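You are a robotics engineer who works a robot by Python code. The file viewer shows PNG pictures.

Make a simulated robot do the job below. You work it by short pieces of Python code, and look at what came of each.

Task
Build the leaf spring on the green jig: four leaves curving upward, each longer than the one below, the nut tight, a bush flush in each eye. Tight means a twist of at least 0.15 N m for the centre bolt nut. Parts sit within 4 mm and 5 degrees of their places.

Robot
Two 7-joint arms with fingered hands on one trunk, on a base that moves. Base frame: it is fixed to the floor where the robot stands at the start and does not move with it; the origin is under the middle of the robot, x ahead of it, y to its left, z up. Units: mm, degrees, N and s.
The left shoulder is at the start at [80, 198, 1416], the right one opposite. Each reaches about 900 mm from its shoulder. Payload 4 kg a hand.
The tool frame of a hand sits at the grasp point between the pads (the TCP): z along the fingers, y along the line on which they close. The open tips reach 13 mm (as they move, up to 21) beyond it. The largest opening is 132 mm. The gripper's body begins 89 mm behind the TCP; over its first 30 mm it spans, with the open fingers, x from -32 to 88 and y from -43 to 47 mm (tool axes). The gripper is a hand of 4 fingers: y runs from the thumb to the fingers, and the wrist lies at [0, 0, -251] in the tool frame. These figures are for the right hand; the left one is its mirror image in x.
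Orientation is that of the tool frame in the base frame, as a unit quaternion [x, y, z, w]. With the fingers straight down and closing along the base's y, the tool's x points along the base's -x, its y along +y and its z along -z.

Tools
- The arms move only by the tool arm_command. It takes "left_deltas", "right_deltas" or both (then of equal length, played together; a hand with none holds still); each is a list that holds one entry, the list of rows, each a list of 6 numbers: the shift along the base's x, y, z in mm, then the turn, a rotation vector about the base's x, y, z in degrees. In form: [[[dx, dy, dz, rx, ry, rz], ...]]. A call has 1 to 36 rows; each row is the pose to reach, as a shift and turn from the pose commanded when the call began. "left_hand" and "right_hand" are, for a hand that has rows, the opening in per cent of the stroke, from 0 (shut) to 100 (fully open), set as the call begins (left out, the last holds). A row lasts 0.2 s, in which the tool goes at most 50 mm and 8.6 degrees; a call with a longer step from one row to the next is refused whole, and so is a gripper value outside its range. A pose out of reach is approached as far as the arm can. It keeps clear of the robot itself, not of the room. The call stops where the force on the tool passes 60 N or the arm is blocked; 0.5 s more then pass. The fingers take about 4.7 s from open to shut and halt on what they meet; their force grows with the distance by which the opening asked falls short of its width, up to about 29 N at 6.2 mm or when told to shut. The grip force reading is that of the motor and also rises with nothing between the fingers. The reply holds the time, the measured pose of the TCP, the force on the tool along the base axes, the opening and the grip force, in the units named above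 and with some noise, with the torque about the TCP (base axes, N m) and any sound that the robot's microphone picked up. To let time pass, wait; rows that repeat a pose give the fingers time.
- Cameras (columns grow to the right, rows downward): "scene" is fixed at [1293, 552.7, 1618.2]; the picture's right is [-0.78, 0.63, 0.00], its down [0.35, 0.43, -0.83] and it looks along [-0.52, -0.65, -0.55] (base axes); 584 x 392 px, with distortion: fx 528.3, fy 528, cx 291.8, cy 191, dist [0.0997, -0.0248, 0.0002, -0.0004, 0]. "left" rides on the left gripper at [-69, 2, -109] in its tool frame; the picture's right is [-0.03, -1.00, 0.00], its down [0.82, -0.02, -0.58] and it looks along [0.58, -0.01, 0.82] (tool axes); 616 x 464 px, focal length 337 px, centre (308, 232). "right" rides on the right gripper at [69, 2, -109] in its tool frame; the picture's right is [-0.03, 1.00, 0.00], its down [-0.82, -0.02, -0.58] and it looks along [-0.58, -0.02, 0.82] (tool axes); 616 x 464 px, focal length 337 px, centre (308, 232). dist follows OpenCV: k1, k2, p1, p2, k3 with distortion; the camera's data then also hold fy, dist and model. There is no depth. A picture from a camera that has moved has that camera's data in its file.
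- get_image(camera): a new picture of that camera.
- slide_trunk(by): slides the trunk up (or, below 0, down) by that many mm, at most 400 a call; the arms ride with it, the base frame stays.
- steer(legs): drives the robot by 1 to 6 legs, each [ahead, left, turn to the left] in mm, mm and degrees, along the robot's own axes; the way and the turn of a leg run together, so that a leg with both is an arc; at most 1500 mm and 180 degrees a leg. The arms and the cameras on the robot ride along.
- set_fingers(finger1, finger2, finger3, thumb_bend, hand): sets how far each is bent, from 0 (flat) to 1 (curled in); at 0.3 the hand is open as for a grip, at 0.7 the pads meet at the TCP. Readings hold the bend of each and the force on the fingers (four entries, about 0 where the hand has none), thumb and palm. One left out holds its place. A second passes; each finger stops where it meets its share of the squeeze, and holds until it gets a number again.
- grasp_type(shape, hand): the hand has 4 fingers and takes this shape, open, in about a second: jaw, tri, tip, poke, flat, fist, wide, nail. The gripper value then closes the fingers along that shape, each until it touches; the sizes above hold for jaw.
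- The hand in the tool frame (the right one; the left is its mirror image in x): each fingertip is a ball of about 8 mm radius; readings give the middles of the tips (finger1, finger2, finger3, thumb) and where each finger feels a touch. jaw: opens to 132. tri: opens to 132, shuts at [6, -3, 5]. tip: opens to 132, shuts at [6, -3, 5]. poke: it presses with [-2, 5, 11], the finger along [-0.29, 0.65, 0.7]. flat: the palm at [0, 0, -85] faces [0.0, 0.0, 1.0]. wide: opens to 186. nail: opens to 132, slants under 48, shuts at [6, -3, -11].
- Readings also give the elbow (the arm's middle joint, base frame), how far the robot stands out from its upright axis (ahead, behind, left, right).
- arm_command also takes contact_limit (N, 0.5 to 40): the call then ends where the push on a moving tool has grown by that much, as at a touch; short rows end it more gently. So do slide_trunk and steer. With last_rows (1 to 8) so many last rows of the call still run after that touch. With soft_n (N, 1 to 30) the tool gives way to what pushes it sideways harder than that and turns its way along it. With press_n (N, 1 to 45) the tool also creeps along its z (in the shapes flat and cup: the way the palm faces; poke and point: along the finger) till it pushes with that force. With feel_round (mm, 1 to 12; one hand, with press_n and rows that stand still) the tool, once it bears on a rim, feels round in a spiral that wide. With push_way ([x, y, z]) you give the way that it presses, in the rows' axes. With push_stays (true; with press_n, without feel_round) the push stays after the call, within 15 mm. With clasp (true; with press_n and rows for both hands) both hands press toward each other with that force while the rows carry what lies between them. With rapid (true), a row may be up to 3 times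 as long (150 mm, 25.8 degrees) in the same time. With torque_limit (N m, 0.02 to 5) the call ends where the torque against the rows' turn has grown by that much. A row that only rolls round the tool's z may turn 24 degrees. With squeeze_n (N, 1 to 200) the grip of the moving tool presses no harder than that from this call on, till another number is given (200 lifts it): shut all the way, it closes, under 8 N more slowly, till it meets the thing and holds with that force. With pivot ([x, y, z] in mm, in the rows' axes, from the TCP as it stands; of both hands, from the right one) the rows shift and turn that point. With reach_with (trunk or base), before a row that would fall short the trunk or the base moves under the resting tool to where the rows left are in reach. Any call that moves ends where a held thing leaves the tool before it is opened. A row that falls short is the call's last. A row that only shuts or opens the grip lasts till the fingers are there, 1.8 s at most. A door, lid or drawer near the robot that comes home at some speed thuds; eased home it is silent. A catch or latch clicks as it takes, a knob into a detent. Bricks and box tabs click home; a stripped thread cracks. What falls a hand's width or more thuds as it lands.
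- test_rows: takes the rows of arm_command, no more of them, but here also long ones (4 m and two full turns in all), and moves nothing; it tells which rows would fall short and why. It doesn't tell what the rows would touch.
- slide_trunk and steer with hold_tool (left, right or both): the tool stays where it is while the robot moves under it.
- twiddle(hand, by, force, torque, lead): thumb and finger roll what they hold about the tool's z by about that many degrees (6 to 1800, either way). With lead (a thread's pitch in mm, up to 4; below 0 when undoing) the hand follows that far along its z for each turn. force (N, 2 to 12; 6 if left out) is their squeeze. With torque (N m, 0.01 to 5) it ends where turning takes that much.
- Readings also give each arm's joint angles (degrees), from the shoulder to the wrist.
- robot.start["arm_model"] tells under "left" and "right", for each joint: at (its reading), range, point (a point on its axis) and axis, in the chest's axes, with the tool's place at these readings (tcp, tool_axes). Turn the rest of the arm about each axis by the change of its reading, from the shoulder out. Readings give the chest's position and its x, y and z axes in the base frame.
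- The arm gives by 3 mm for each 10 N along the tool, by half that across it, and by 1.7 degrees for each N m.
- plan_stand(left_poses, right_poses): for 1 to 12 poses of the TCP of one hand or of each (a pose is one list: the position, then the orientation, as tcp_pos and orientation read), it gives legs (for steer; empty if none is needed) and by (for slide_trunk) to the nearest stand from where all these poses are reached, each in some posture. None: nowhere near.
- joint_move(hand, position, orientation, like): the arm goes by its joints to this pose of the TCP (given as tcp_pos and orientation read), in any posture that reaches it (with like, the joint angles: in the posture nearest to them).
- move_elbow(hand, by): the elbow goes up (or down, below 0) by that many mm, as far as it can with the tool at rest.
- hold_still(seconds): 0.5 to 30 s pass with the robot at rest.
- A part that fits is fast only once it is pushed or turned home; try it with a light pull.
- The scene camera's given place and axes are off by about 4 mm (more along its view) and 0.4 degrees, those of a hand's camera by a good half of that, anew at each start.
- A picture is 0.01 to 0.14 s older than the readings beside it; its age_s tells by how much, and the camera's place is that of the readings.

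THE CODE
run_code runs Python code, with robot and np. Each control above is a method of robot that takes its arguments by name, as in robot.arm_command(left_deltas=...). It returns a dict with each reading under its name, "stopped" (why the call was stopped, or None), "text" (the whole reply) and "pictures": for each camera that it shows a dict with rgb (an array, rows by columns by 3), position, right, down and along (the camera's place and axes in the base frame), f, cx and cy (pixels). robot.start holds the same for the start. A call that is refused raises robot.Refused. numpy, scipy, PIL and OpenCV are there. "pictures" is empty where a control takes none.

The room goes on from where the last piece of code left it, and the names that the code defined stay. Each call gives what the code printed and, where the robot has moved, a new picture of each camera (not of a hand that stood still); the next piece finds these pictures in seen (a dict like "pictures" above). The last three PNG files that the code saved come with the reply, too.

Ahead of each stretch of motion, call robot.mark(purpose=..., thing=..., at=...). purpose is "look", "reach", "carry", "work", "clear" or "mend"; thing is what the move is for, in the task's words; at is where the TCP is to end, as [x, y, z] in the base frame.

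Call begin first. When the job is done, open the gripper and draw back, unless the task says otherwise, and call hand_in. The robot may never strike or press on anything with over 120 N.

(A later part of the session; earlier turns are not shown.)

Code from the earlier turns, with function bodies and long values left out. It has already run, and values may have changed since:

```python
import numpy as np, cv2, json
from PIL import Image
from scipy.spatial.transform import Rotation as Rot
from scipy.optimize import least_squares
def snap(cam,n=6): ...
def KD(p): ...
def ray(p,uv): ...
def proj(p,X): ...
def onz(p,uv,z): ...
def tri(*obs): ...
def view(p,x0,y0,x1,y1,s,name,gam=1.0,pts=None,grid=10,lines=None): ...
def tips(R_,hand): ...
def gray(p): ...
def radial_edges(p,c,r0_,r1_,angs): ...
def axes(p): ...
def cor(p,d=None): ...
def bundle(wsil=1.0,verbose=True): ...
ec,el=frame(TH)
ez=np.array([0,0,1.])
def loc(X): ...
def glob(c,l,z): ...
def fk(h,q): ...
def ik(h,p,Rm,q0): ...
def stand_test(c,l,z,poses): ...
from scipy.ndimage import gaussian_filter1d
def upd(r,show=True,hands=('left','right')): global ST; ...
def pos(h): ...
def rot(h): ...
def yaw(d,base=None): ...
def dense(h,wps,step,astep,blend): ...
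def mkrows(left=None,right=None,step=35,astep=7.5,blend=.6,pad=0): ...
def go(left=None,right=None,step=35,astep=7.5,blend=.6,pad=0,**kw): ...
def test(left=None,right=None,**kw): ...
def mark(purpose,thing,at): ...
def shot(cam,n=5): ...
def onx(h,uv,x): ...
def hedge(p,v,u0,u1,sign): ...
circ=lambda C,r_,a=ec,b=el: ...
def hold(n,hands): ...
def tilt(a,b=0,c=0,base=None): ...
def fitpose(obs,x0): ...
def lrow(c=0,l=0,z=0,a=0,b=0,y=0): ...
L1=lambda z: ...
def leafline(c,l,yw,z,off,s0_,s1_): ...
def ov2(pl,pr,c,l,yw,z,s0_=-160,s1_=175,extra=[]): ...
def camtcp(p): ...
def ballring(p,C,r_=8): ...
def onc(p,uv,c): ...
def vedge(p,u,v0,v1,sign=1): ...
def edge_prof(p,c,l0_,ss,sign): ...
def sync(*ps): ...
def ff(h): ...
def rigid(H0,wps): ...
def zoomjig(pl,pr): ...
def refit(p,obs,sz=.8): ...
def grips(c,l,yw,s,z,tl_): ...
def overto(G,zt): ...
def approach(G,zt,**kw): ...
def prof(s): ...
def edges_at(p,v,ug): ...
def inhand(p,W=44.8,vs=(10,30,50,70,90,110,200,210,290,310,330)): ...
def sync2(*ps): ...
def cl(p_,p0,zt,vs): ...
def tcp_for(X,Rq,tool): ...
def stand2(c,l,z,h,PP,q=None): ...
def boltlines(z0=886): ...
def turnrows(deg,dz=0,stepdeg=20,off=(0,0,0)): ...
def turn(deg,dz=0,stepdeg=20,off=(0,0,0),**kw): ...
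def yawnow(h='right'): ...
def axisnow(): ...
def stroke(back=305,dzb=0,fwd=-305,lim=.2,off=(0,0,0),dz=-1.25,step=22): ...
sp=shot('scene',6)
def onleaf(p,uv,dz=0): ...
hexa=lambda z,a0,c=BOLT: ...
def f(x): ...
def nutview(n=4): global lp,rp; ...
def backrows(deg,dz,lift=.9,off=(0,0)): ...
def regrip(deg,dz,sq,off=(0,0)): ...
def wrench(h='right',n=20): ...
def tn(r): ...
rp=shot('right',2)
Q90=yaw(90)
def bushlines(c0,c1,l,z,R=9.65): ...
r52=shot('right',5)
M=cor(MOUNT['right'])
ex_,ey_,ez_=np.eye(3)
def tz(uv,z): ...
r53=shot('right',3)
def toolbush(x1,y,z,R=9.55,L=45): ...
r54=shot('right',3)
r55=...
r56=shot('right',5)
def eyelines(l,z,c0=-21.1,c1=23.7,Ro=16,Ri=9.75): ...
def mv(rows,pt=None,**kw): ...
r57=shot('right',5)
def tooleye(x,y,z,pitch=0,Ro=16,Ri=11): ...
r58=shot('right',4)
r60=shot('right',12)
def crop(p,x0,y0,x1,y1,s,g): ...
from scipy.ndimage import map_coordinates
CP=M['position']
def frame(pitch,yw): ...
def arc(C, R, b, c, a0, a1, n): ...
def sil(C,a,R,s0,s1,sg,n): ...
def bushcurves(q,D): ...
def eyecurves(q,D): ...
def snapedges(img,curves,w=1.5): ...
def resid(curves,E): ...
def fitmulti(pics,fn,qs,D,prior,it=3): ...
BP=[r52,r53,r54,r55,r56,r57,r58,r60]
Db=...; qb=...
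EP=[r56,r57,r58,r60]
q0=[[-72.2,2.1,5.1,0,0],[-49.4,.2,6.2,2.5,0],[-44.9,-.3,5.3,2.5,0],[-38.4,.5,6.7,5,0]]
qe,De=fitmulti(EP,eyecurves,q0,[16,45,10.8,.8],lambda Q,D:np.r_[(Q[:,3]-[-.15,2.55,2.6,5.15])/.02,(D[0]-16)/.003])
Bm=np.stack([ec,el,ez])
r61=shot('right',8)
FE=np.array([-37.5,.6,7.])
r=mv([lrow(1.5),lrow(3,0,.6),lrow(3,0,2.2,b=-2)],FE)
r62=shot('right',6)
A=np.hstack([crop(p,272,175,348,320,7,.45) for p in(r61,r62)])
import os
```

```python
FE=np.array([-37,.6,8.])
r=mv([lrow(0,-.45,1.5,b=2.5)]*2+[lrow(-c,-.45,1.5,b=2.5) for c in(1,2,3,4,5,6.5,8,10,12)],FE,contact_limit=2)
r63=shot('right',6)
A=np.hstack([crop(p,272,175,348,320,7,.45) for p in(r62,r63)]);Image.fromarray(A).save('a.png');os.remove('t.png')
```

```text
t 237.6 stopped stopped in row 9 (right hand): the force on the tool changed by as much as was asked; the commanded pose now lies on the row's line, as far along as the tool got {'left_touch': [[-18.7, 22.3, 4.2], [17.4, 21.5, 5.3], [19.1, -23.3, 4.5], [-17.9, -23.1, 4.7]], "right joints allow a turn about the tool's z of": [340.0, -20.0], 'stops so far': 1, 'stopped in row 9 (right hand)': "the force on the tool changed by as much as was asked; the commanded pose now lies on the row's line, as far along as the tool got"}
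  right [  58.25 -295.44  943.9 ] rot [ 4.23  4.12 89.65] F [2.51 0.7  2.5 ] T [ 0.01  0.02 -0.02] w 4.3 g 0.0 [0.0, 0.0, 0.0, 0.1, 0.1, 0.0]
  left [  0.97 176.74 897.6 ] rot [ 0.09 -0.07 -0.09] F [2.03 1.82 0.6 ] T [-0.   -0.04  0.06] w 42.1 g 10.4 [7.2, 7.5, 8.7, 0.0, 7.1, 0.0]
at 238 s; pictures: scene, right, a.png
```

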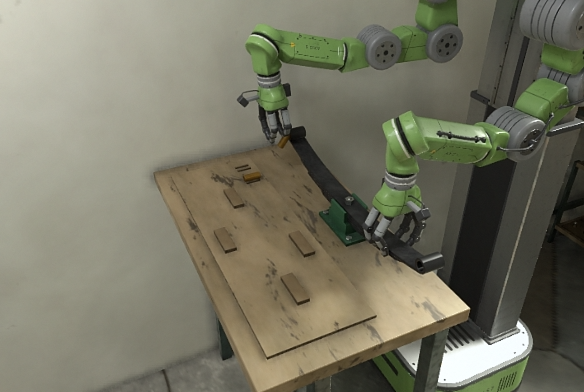

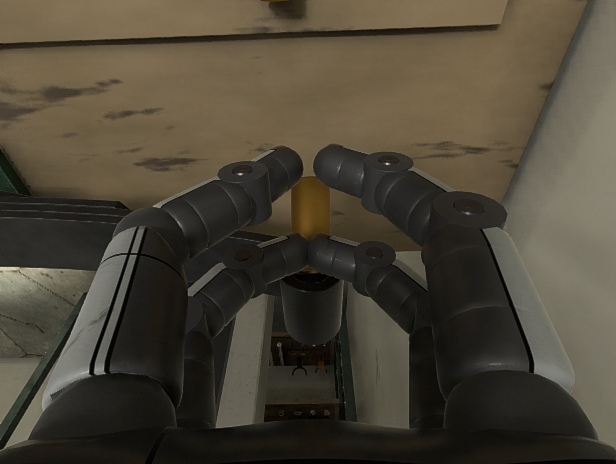

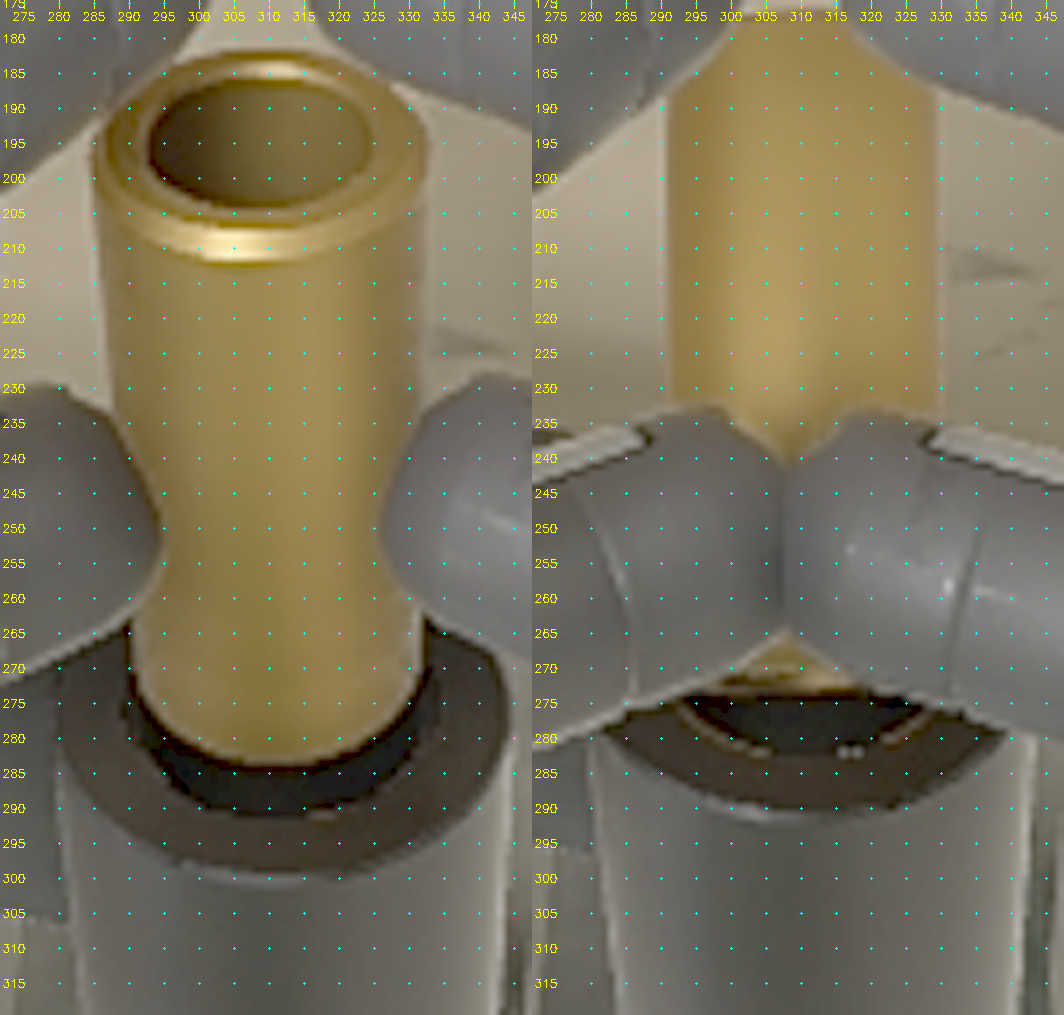

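```python
print(r['text'][-900:])
r64=shot('right',2);s64=shot('scene',6)
view(cor(r64),0,0,616,464,2,'a.png',.55,grid=50);view(cor(s64),220,100,340,220,8,'b.png',.6)
```

```text
]
right_wrist_torque: [0.01, 0.02, -0.02]
right_width: 4.3
right_finger_force: 0.0
right_shape: fingers
right_bend: [0.69, 0.73, 0.72, 0.69]
right_finger forces: [0.0, 0.0, 0.0, 0.1, 0.1, 0.0]
right_fingertips: [[18.3, 10.4, 5.2], [-18.0, 5.2, -1.2], [-18.2, -7.0, -0.3], [17.9, -10.2, 5.7]]
right_joint angles: [7.4, -14.8, 92.9, 26.5, 124.0, 142.0, -152.4]
right_elbow: [266.7, -383.2, 1151.5]
right joints allow a turn about the tool's z of: [340.0, -20.0]
trunk travel left (down, up): [-724.0, 116.0]
robot x, y, heading: [117.4, -126.7, -13.1]
stands out: [595.0, 275.0, 316.0, 309.0]
chest position: [118.5, -124.4, 1314.2]
chest axes: [[0.9739, -0.2271, -0.0026], [0.2271, 0.9739, -0.0005], [0.0026, -0.0001, 1.0]]
stops so far: 1
stopped in row 9 (right hand): the force on the tool changed by as much as was asked; the commanded pose now lies on the row's line, as far along as the tool got
at 238 s; pictures: a.png, b.png
```

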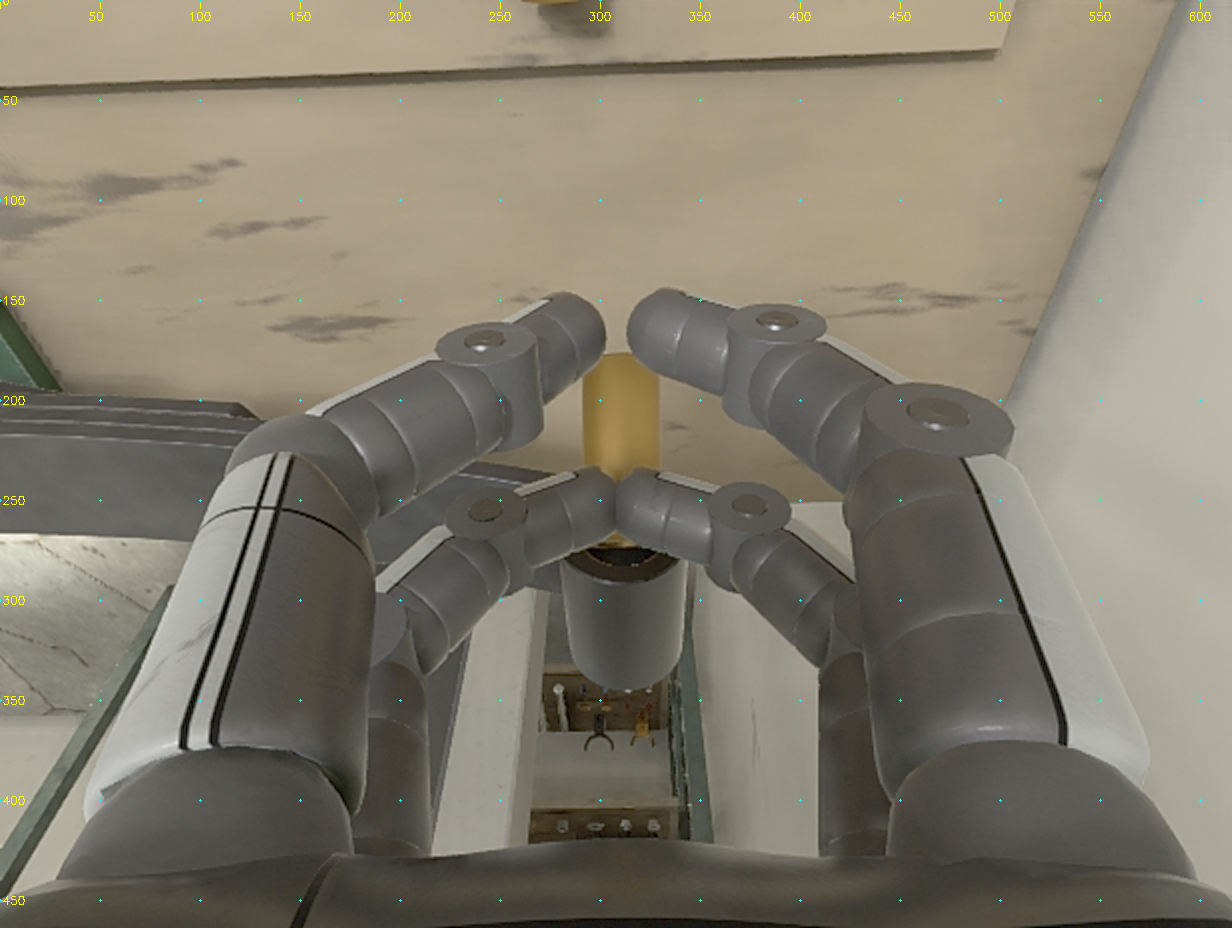

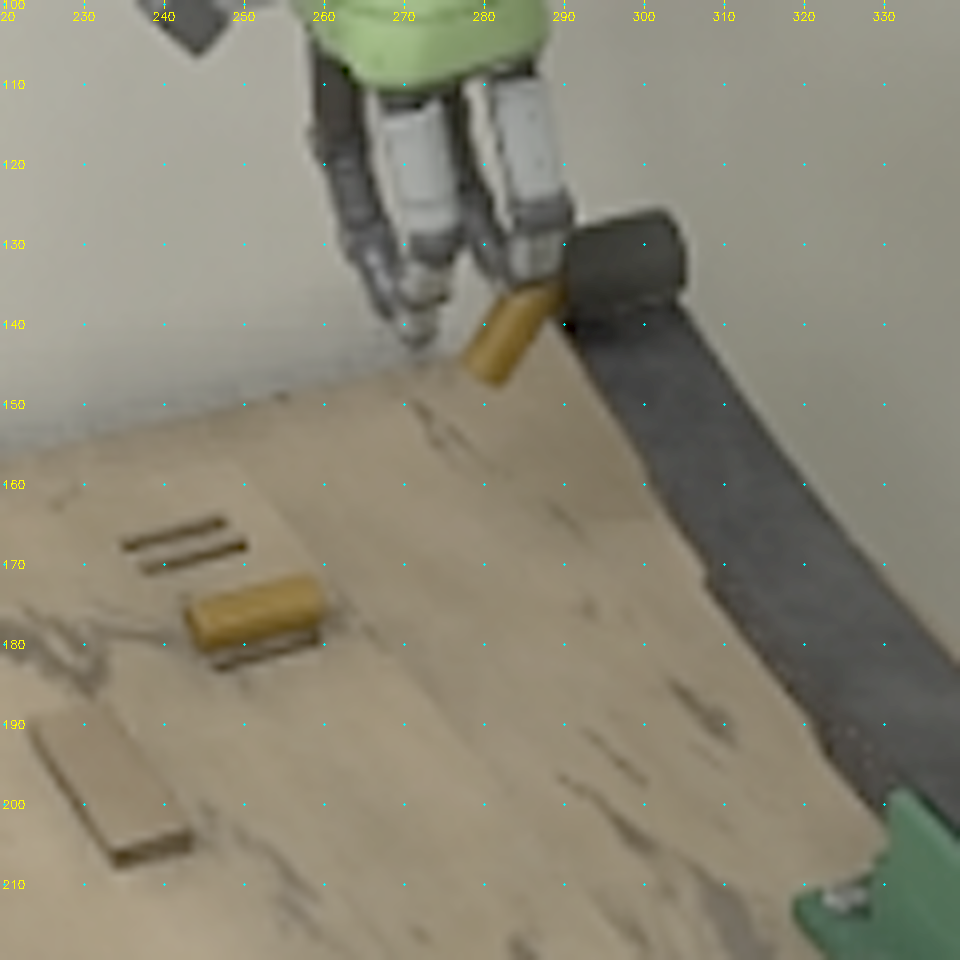

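```python
r64=shot('right',8);s64=shot('scene',16);sync2(r64)
print(robot.get_image(camera='right')['text'])
def toolcyl(C,p,R=9.62,L=45):
    a,b,c=frame(p,0);C=np.array(C,float);return [circ(C+a,R,b,c),circ(C+(L-1)*a,R,b,c),sil(C,a,R,1,L-1,1,2),sil(C,a,R,1,L-1,-1,2)]
W=lambda Ls:[pos('right')+rot('right').apply(L) for L in Ls]
Lb=toolcyl([-37.5,.4,10],-30);Le=tooleye(-33.5,.9,8.5,5.4,16,11)
view(M|{'rgb':r64['rgb']},265,160,355,350,6,'a.png',.45,lines=Lb+Le)
view(cor(s64),262,118,312,155,20,'b.png',.55,grid=5,lines=W(Lb+Le))
view(M|{'rgb':r64['rgb']},280,235,340,300,14,'c.png',.45,grid=5)
```

```text
sync right [  58.12 -295.3   943.35] [ 4.33  4.28 89.68]
taken
at 238 s; pictures: a.png, b.png, c.png
```

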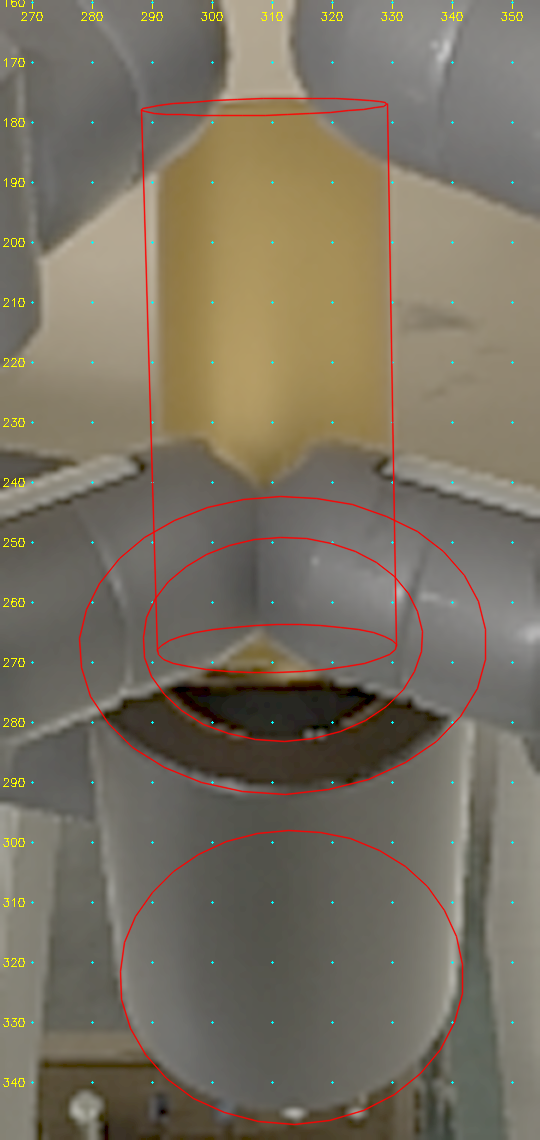

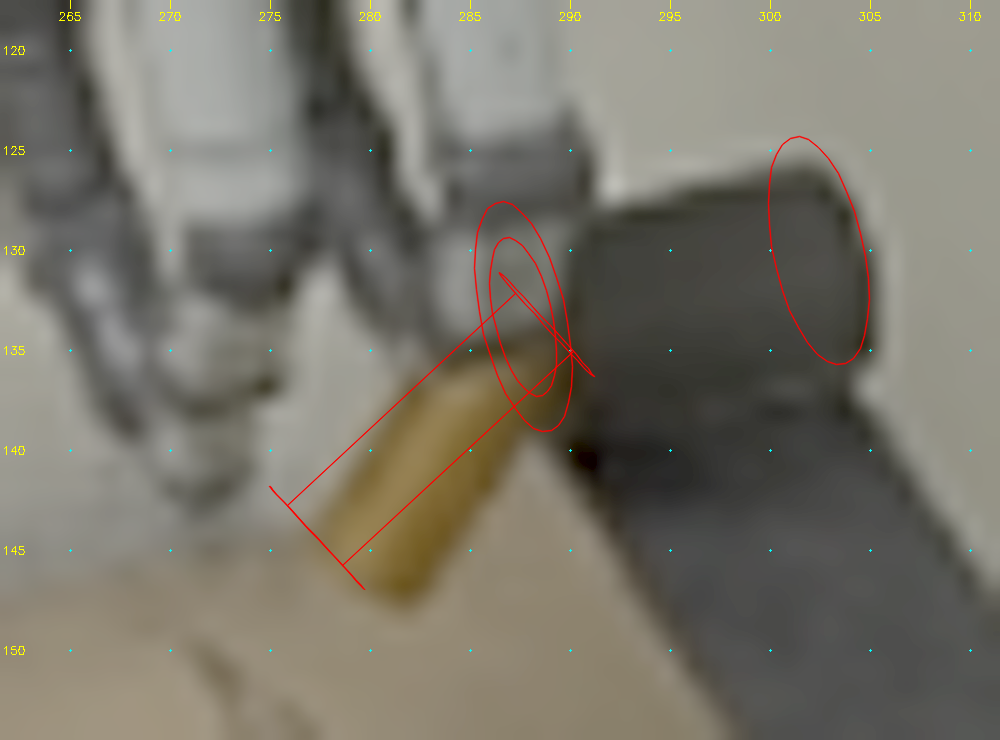

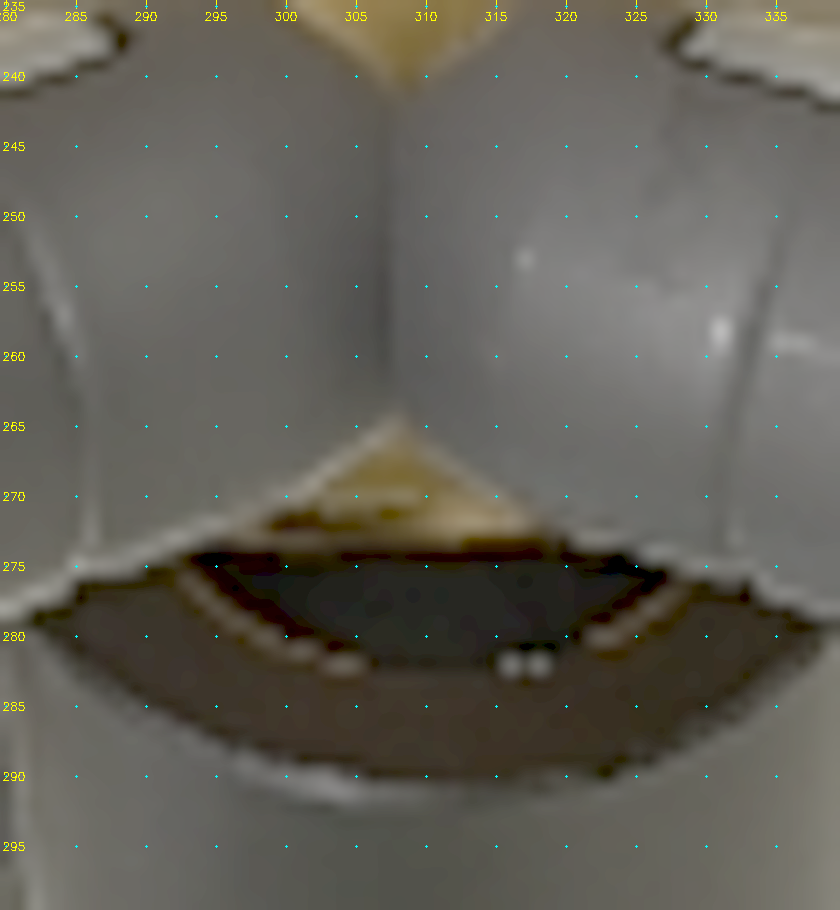

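```python
r=upd(robot.hold_still(seconds=.5),hands=['right']);print(Bm@r['right_mean force'],Bm@r['left_mean force'],r['right_fingertips'],r.get('right_touch'))
print([l for l in r['text'].splitlines() if not l.startswith(('left','right'))])
r65=shot('right',4);s65=shot('scene',8)
view(cor(r65),0,0,616,464,2,'a.png',.55,grid=50);view(cor(s65),220,100,340,220,8,'b.png',.6)
```

```text
t 238.2 stopped None {'left_mean force': [1.48, 1.84, 0.08], 'left_touch': [[-18.6, 21.8, 3.7], [17.5, 22.2, 4.1], [17.9, -22.9, 4.9], [-18.3, -23.4, 5.3]], 'right_mean force': [2.76, -0.13, 1.72], 'stops so far': 1}
  right [  58.18 -295.15  943.6 ] rot [ 4.23  4.12 89.65] F [3.02 1.13 2.4 ] T [0.02 0.05 0.01] w 4.3 g 0.0 [0.0, 0.0, 0.0, 0.1, 0.0, 0.0]
[2.71 0.51 1.72] [1.01 2.13 0.08] [[18.3, 10.4, 5.2], [-18.0, 5.2, -1.2], [-18.2, -7.0, -0.3], [17.9, -10.2, 5.7]] None
['time: 238.2', 'trunk travel left (down, up): [-724.0, 116.0]', 'robot x, y, heading: [117.4, -126.7, -13.1]', 'stands out: [595.0, 275.0, 316.0, 309.0]', 'chest position: [118.3, -124.5, 1314.2]', 'chest axes: [[0.9739, -0.2271, -0.0024], [0.2271, 0.9739, -0.0004], [0.0024, -0.0001, 1.0]]', 'stops so far: 1']
at 238 s; pictures: scene, a.png, b.png
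```

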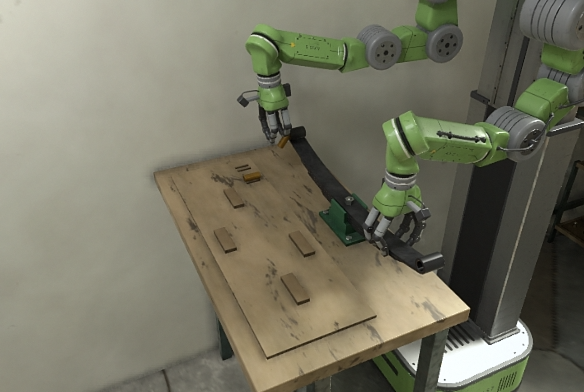

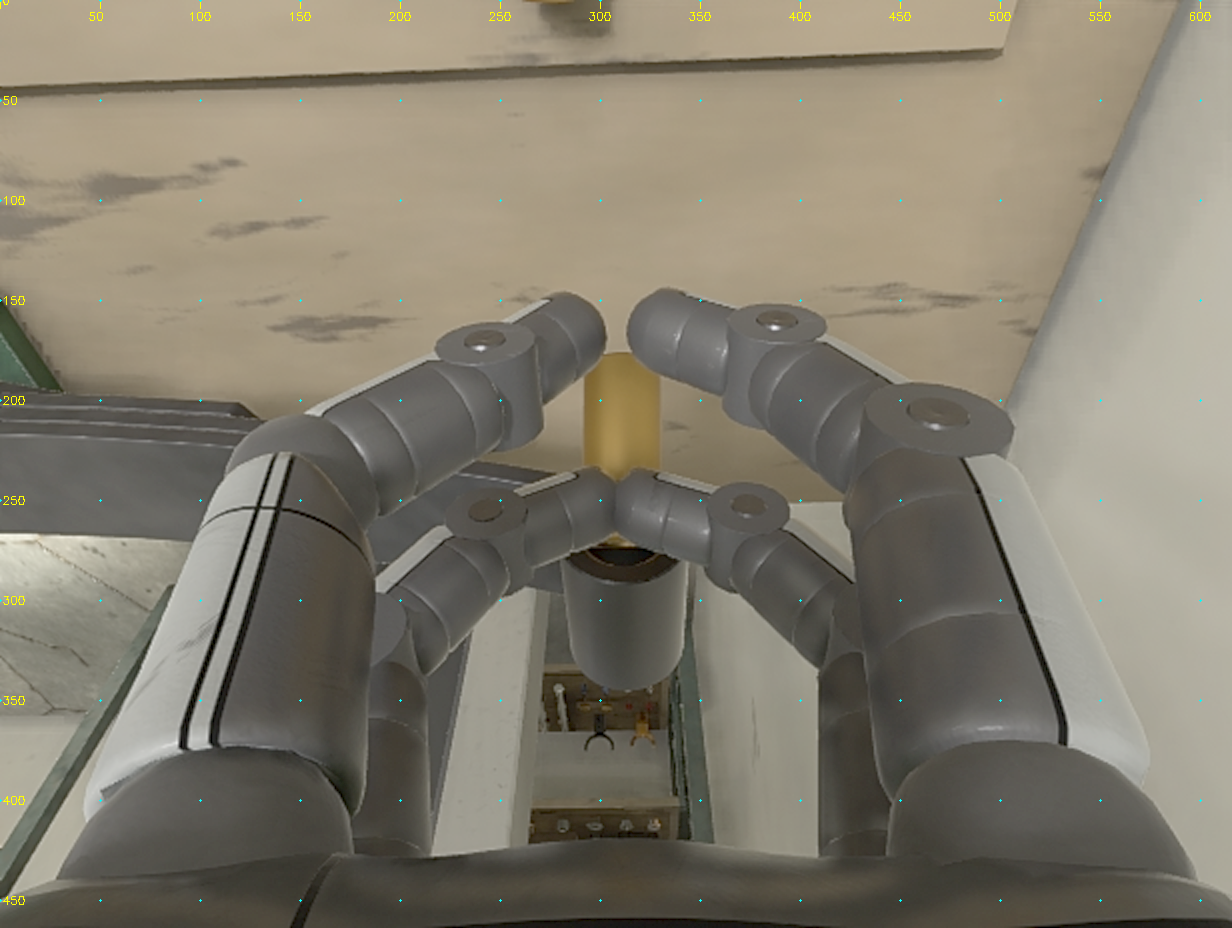

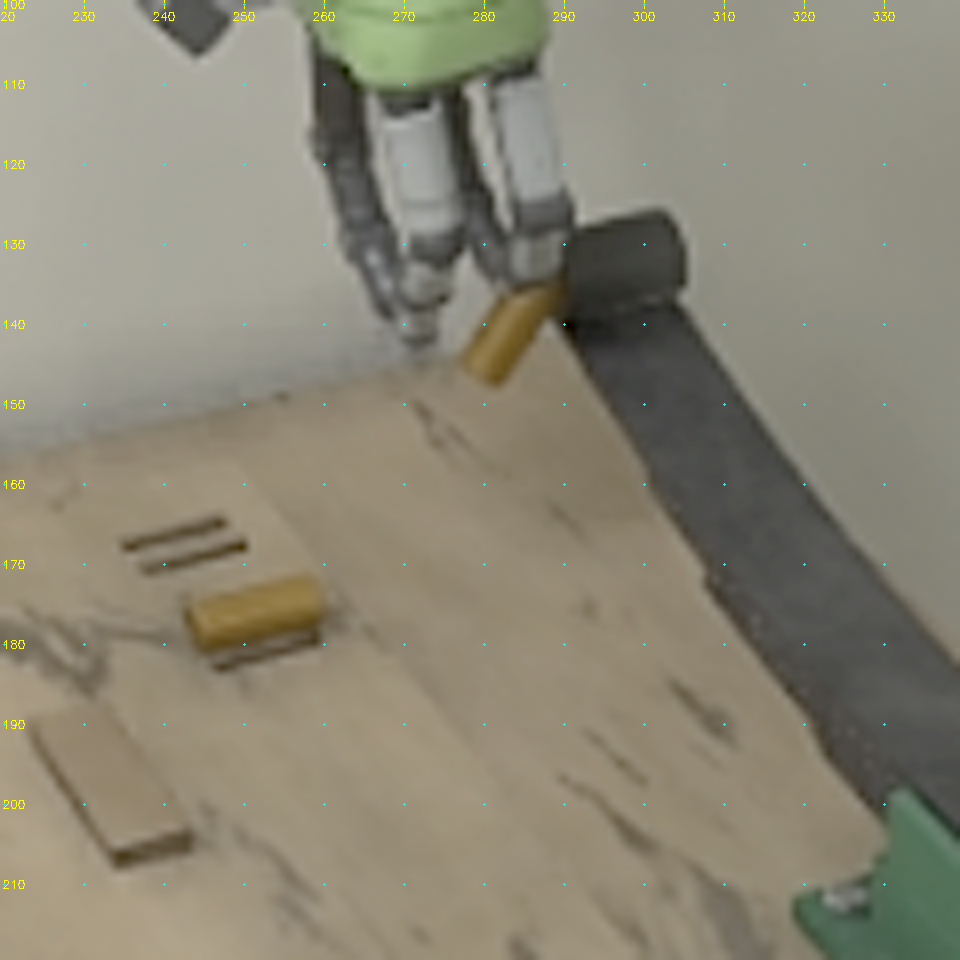

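```python
def look(tag='a'):
    global rp,sp
    rp=shot('right',3);sp=shot('scene',10)
    view(M|{'rgb':rp['rgb']},240,140,380,350,4,'t.png',.5);A=np.array(Image.open('t.png'))
    view(cor(sp),255,110,315,170,14,'t.png',.55);B=np.array(Image.open('t.png'));os.remove('t.png')
    Image.fromarray(np.hstack([A,B])).save(tag+'.png')
def fing(**k):
    r=upd(robot.set_fingers(hand='right',**k),show=False)
    print(r['time'],'F',Bm@r['right_mean force'],r['right_finger forces'],r['right_fingertips'],r.get('right_touch'),r['right_bend'],loc(pos('right')));return r
mark('mend','bush',glob(49,-295,934))
r=fing(finger2=.698,finger3=.698)
look()
```

```text
239.6 F [4.18 0.05 2.46] [0.0, 0.1, 0.1, 0.0, 0.0, 0.0] [[18.3, 10.4, 5.2], [-18.1, 17.0, 8.6], [-18.5, -9.6, 5.1], [17.9, -10.2, 5.7]] None [0.69, 0.64, 0.69, 0.69] [  56.8  -295.79  941.9 ]
at 241 s; pictures: scene, a.png
```

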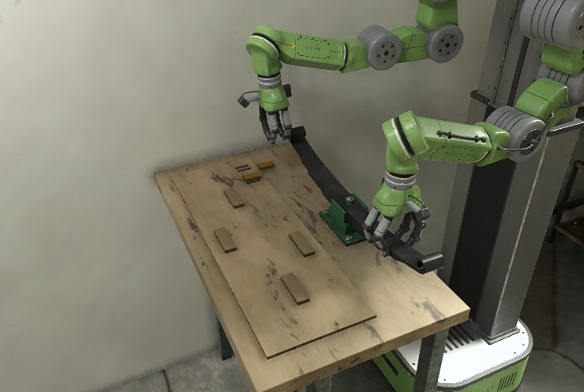

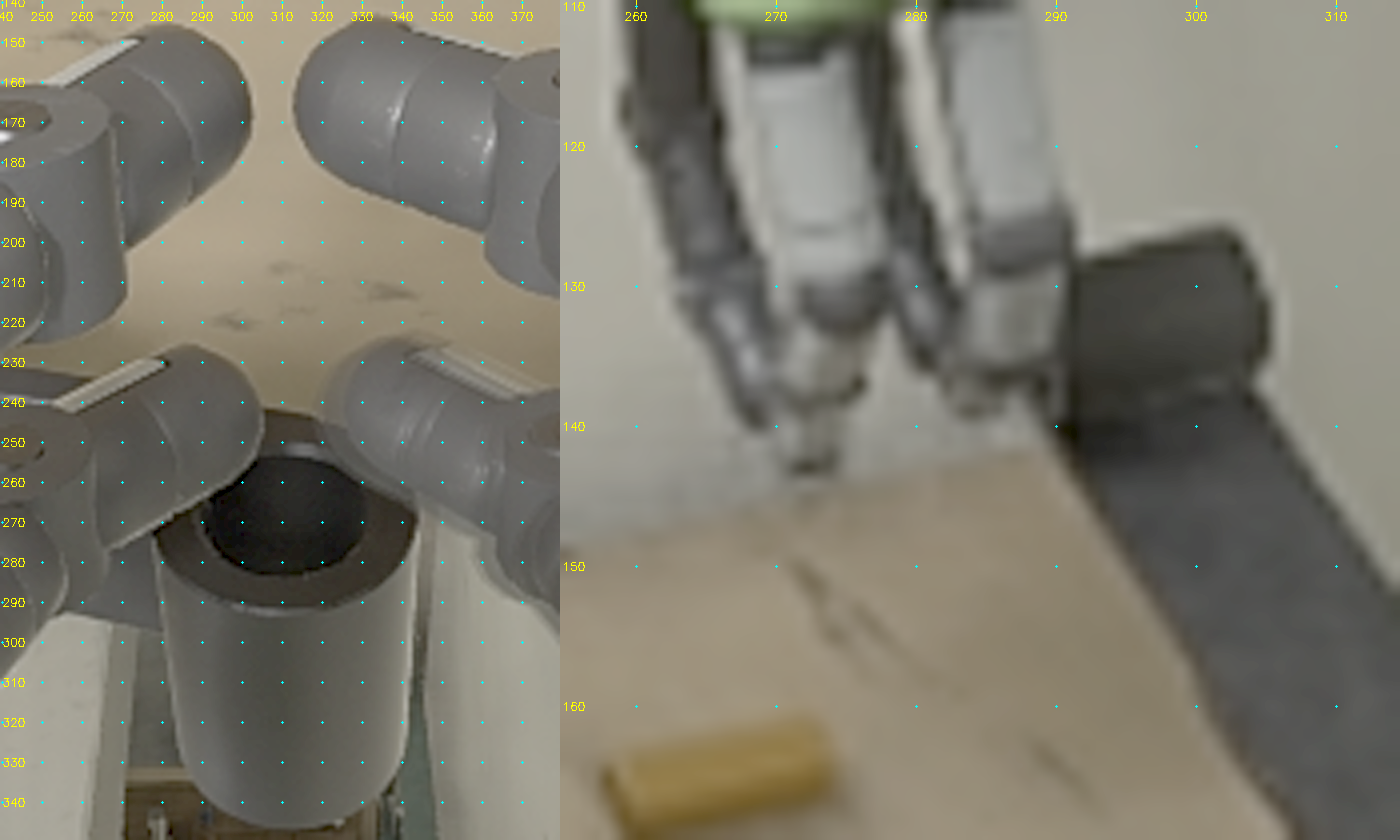

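```python
print([l for l in r['text'].splitlines() if not l.startswith(('left','right'))])
r66=shot('right',5);s66=shot('scene',12);sync2(r66)
view(cor(r66),0,0,616,464,2,'a.png',.55,grid=20);view(cor(s66),225,140,295,195,14,'b.png',.6,grid=5)
view(M|{'rgb':r66['rgb']},265,230,355,355,8,'c.png',.45,grid=5)
```

```text
['time: 239.6', 'trunk travel left (down, up): [-724.0, 116.0]', 'robot x, y, heading: [117.2, -126.7, -13.1]', 'stands out: [594.0, 275.0, 316.0, 309.0]', 'chest position: [117.6, -123.3, 1313.3]', 'chest axes: [[0.9738, -0.2274, -0.0021], [0.2274, 0.9738, -0.0002], [0.0021, -0.0002, 1.0]]', 'stops so far: 1']
sync right [  56.69 -295.39  941.51] [ 4.44  4.32 89.63]
at 241 s; pictures: a.png, b.png, c.png
```

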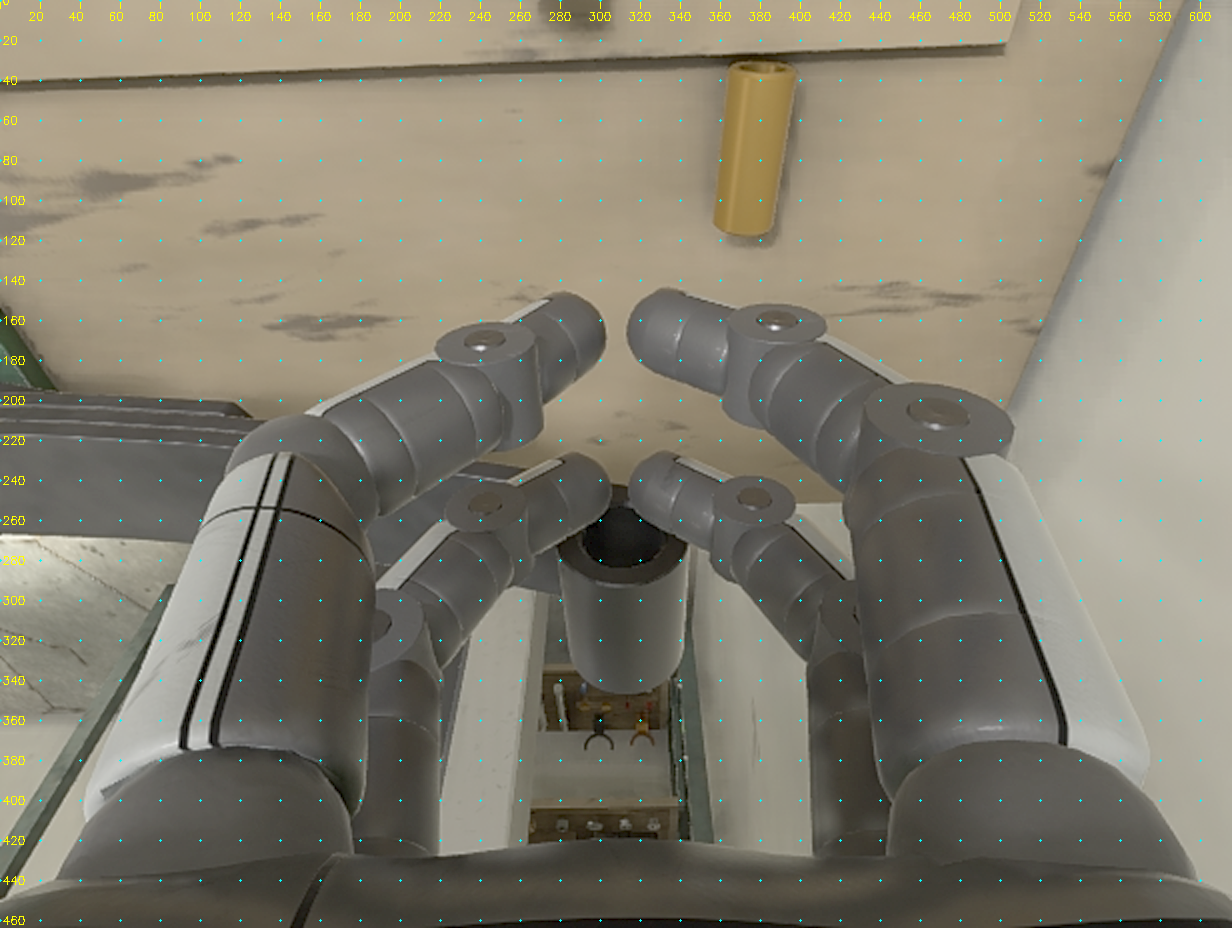

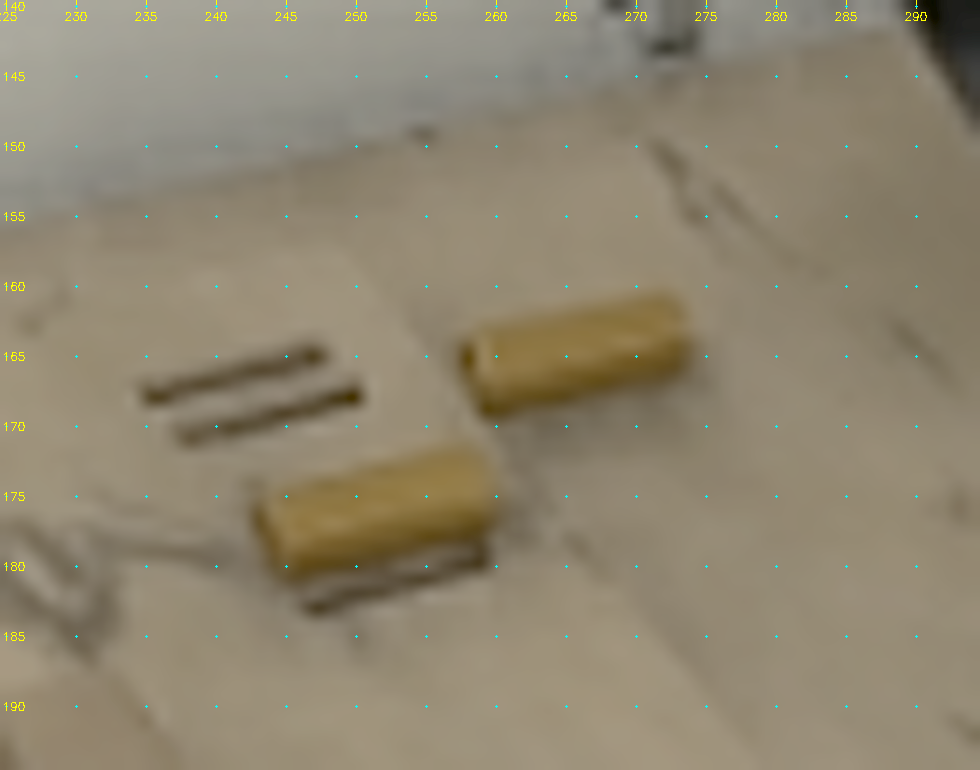

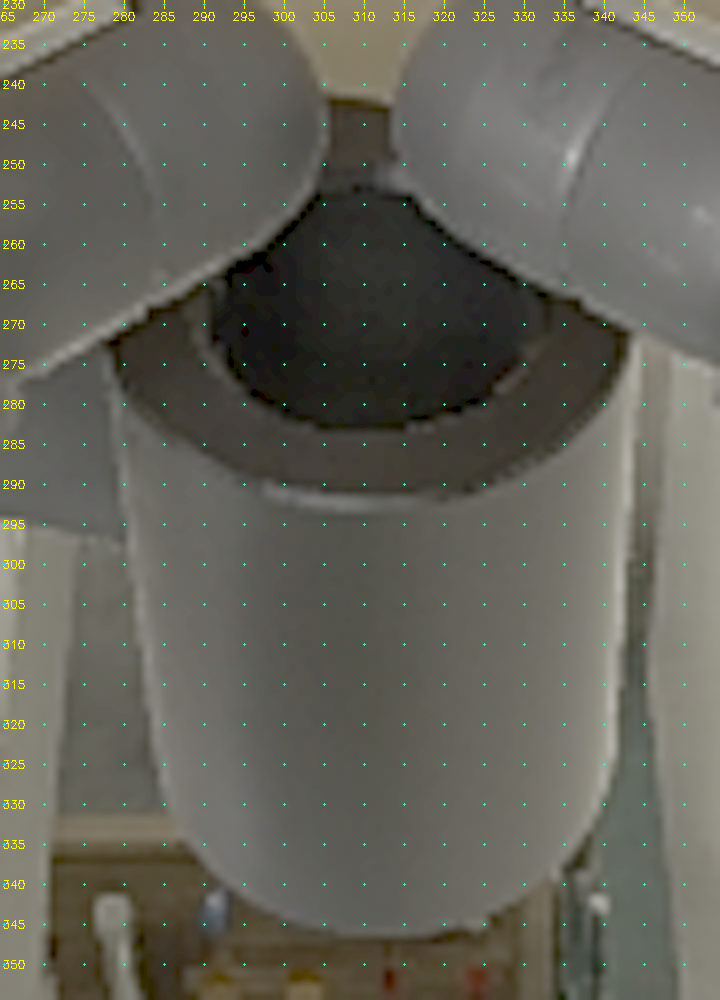

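```python
p=cor(r66)
for z in(829,831,833):
    a=loc(onz(p,(380.7,33.3),z));b=loc(onz(p,(371.8,117.5),z+9.6));w=np.linalg.norm(onz(p,(364,35),z)-onz(p,(397.3,35),z))
    m1=loc(onz(p,(371.8,110),z));print(z,a,b,m1,w)
print(loc(onz(cor(s66),(265.7,165.1),831)),loc(onz(cor(s66),(251.3,176.2),840.5)))
print(loc(onz(p,(380,28),822)),loc(onz(p,(380,26),830)))
view(p,340,15,420,130,8,'a.png',.55,lines=bushlines(65,110,-340,831))
```

```text
829 [  97.37 -337.75  829.  ] [  52.75 -335.52  838.6 ] [  53.76 -336.83  829.  ] 18.853449645758285
831 [  97.75 -337.38  831.  ] [  53.58 -335.15  840.6 ] [  54.55 -336.46  831.  ] 18.679607420891678
833 [  98.13 -337.    833.  ] [  54.41 -334.77  842.6 ] [  55.33 -336.1   833.  ] 18.50576519602507
[  77.86 -332.4   831.  ] [ 142.41 -280.29  840.5 ]
[  98.73 -338.36  822.  ] [ 101.13 -336.78  830.  ]
at 241 s; pictures: a.png
```

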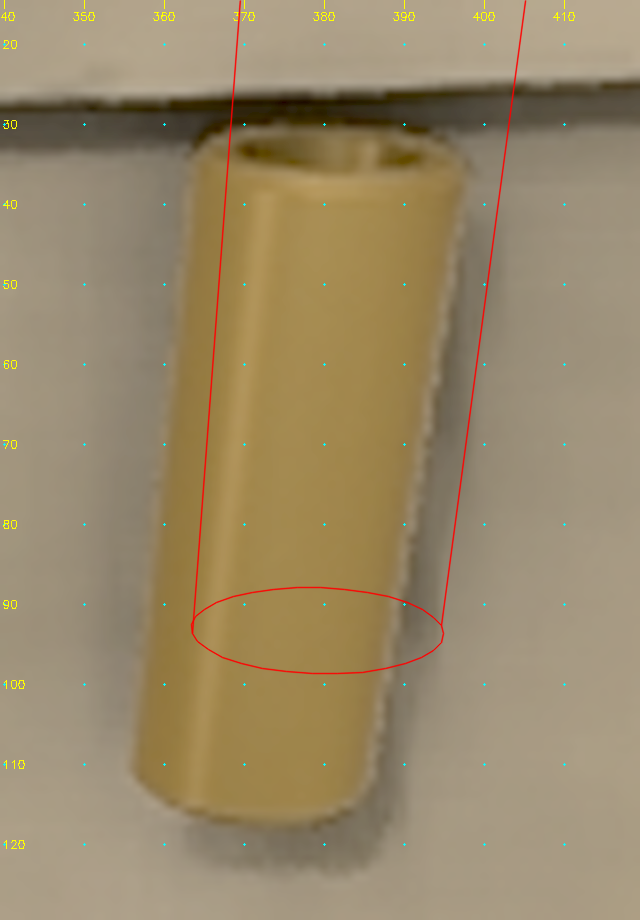

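```python
RP=np.array([18,0,5.]);Q8=Q90*Rot.from_euler('y',-8,degrees=True)
print(Bm@Q8.apply([0,0,-100]))
Qp=Rot.from_euler('z',-1,degrees=True)*Q8
Rw=[(tcp_for(glob(88,-318,925),Qp,RP),Qp),(tcp_for(glob(86,-337,885),Qp,RP),Qp),(tcp_for(glob(80,-337,853),Qp,RP),Qp)]
t=robot.test_rows(**mkrows(None,Rw))['text'];print(t[:60]);assert t.startswith('every')
mark('mend','bush',tcp_for(glob(79,-337,831),Qp,RP))
r=go(None,Rw,step=16,right_hand=25)
r67=shot('right',5);s67=shot('scene',10);sync2(r67)
view(cor(r67),240,90,380,230,7,'a.png',.55,lines=bushlines(52.5,97.5,-337,831),grid=5);view(cor(s67),220,70,340,190,8,'b.png',.6)
```

```text
[13.92 -0.   99.03]
every row is in reach
right fingertips at the last pose, as 
t 242.8 stopped None {'left_touch': [[-18.3, 22.0, 3.8], [18.1, 22.7, 4.7], [18.1, -23.0, 3.9], [-19.2, -23.2, 5.0]], "right joints allow a turn about the tool's z of": [340.0, -30.0], 'stops so far': 1}
  right [  63.87 -337.59  861.5 ] rot [ 6.31  6.35 89.07] F [-0.53  0.08 -0.3 ] T [-0.01  0.03 -0.02] w 32.4 g 0.0 [0.1, 0.0, 0.0, 0.0, 0.0, 0.0]
sync right [  64.   -337.42  861.01] [ 6.31  6.4  89.04]
at 243 s; pictures: scene, right, a.png, b.png
```

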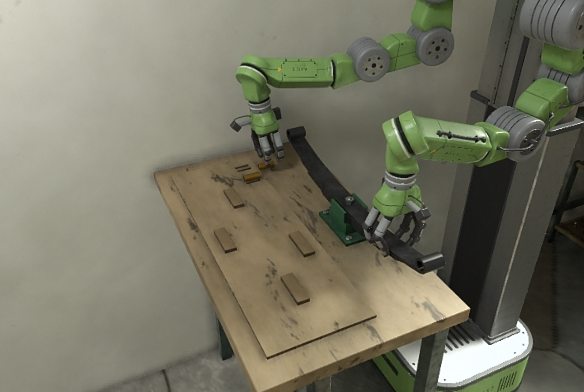

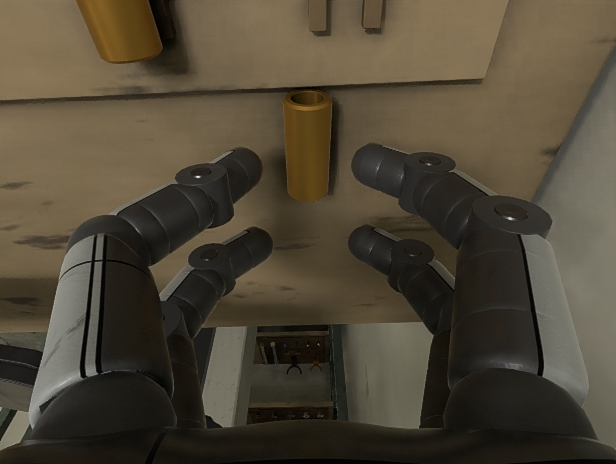

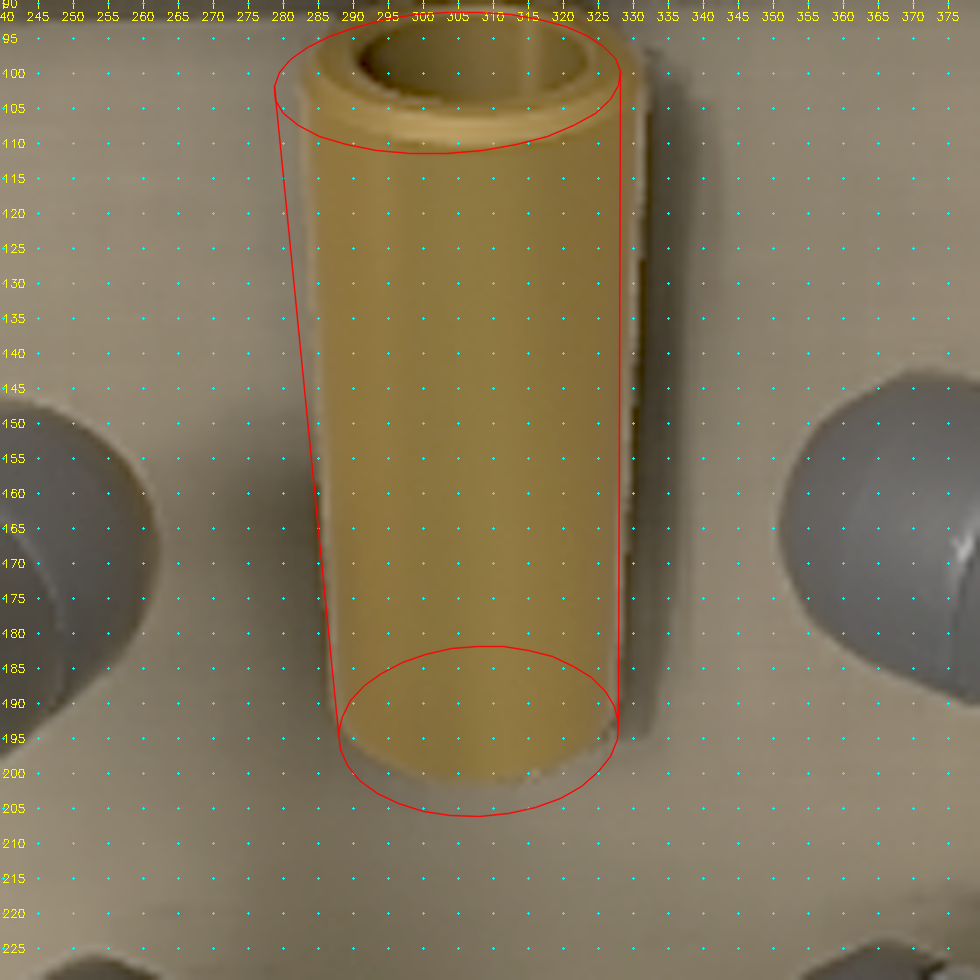

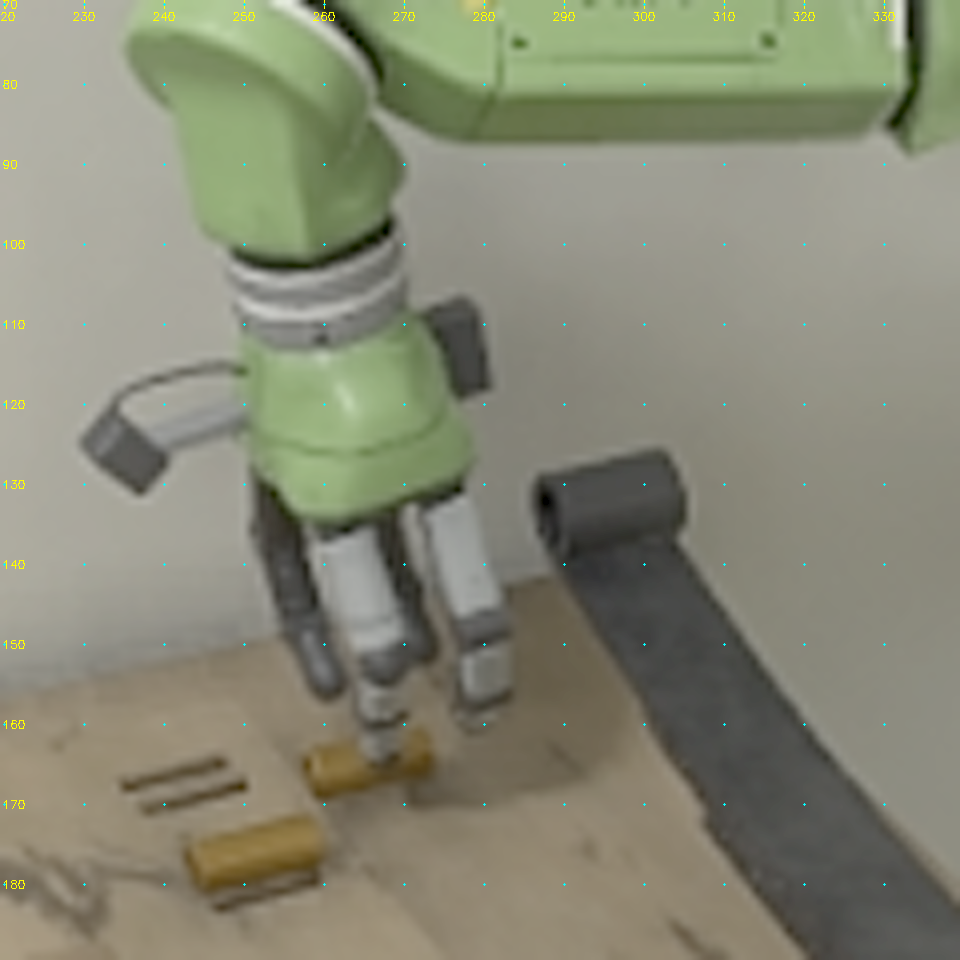

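```python
rows=[lrow(-.7*f,-.25*f,-z,y=-1.1*f) for f,z in((.5,4),(1,9),(1,14),(1,18),(1,20.3),(1,21.8),(1,23),(1,24),(1,25),(1,26))]
r=mv(rows,RP,contact_limit=1.5)
print(loc(pos('right')+rot('right').apply(RP)),r['right_fingertips'])
r68=shot('right',4)
view(M|{'rgb':r68['rgb']},235,95,385,260,6,'a.png',.55,lines=toolcyl([18-26.74,0,4+3.76],8),grid=10)
```

```text
t 245.0 stopped stopped in row 9 (right hand): the force on the tool changed by as much as was asked; the commanded pose now lies on the row's line, as far along as the tool got {'left_touch': [[-17.5, 22.1, 3.9], [17.5, 21.6, 4.1], [17.8, -22.9, 3.6], [-18.0, -23.5, 5.1]], "right joints allow a turn about the tool's z of": [340.0, -30.0], 'stops so far': 1, 'stopped in row 9 (right hand)': "the force on the tool changed by as much as was asked; the commanded pose now lies on the row's line, as far along as the tool got"}
  right [  64.94 -338.16  837.2 ] rot [ 6.48  6.36 88.26] F [-0.23 -0.77  0.  ] T [0.02 0.03 0.02] w 32.1 g 0.0 [0.0, 0.0, 0.0, 0.1, 0.1, 0.0]
  left [  0.77 176.69 897.5 ] rot [ 0.16  0.02 -0.09] F [1.21 2.24 0.9 ] T [ 0.06 -0.03 -0.01] w 41.9 g 9.1 [7.4, 7.7, 8.3, 0.0, 8.1, 0.0]
[  82.03 -338.63  829.68] [[17.6, 25.5, 5.1], [-18.3, 24.0, 5.7], [-17.4, -24.2, 4.8], [17.4, -23.7, 4.8]]
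at 245 s; pictures: scene, right, a.png
```

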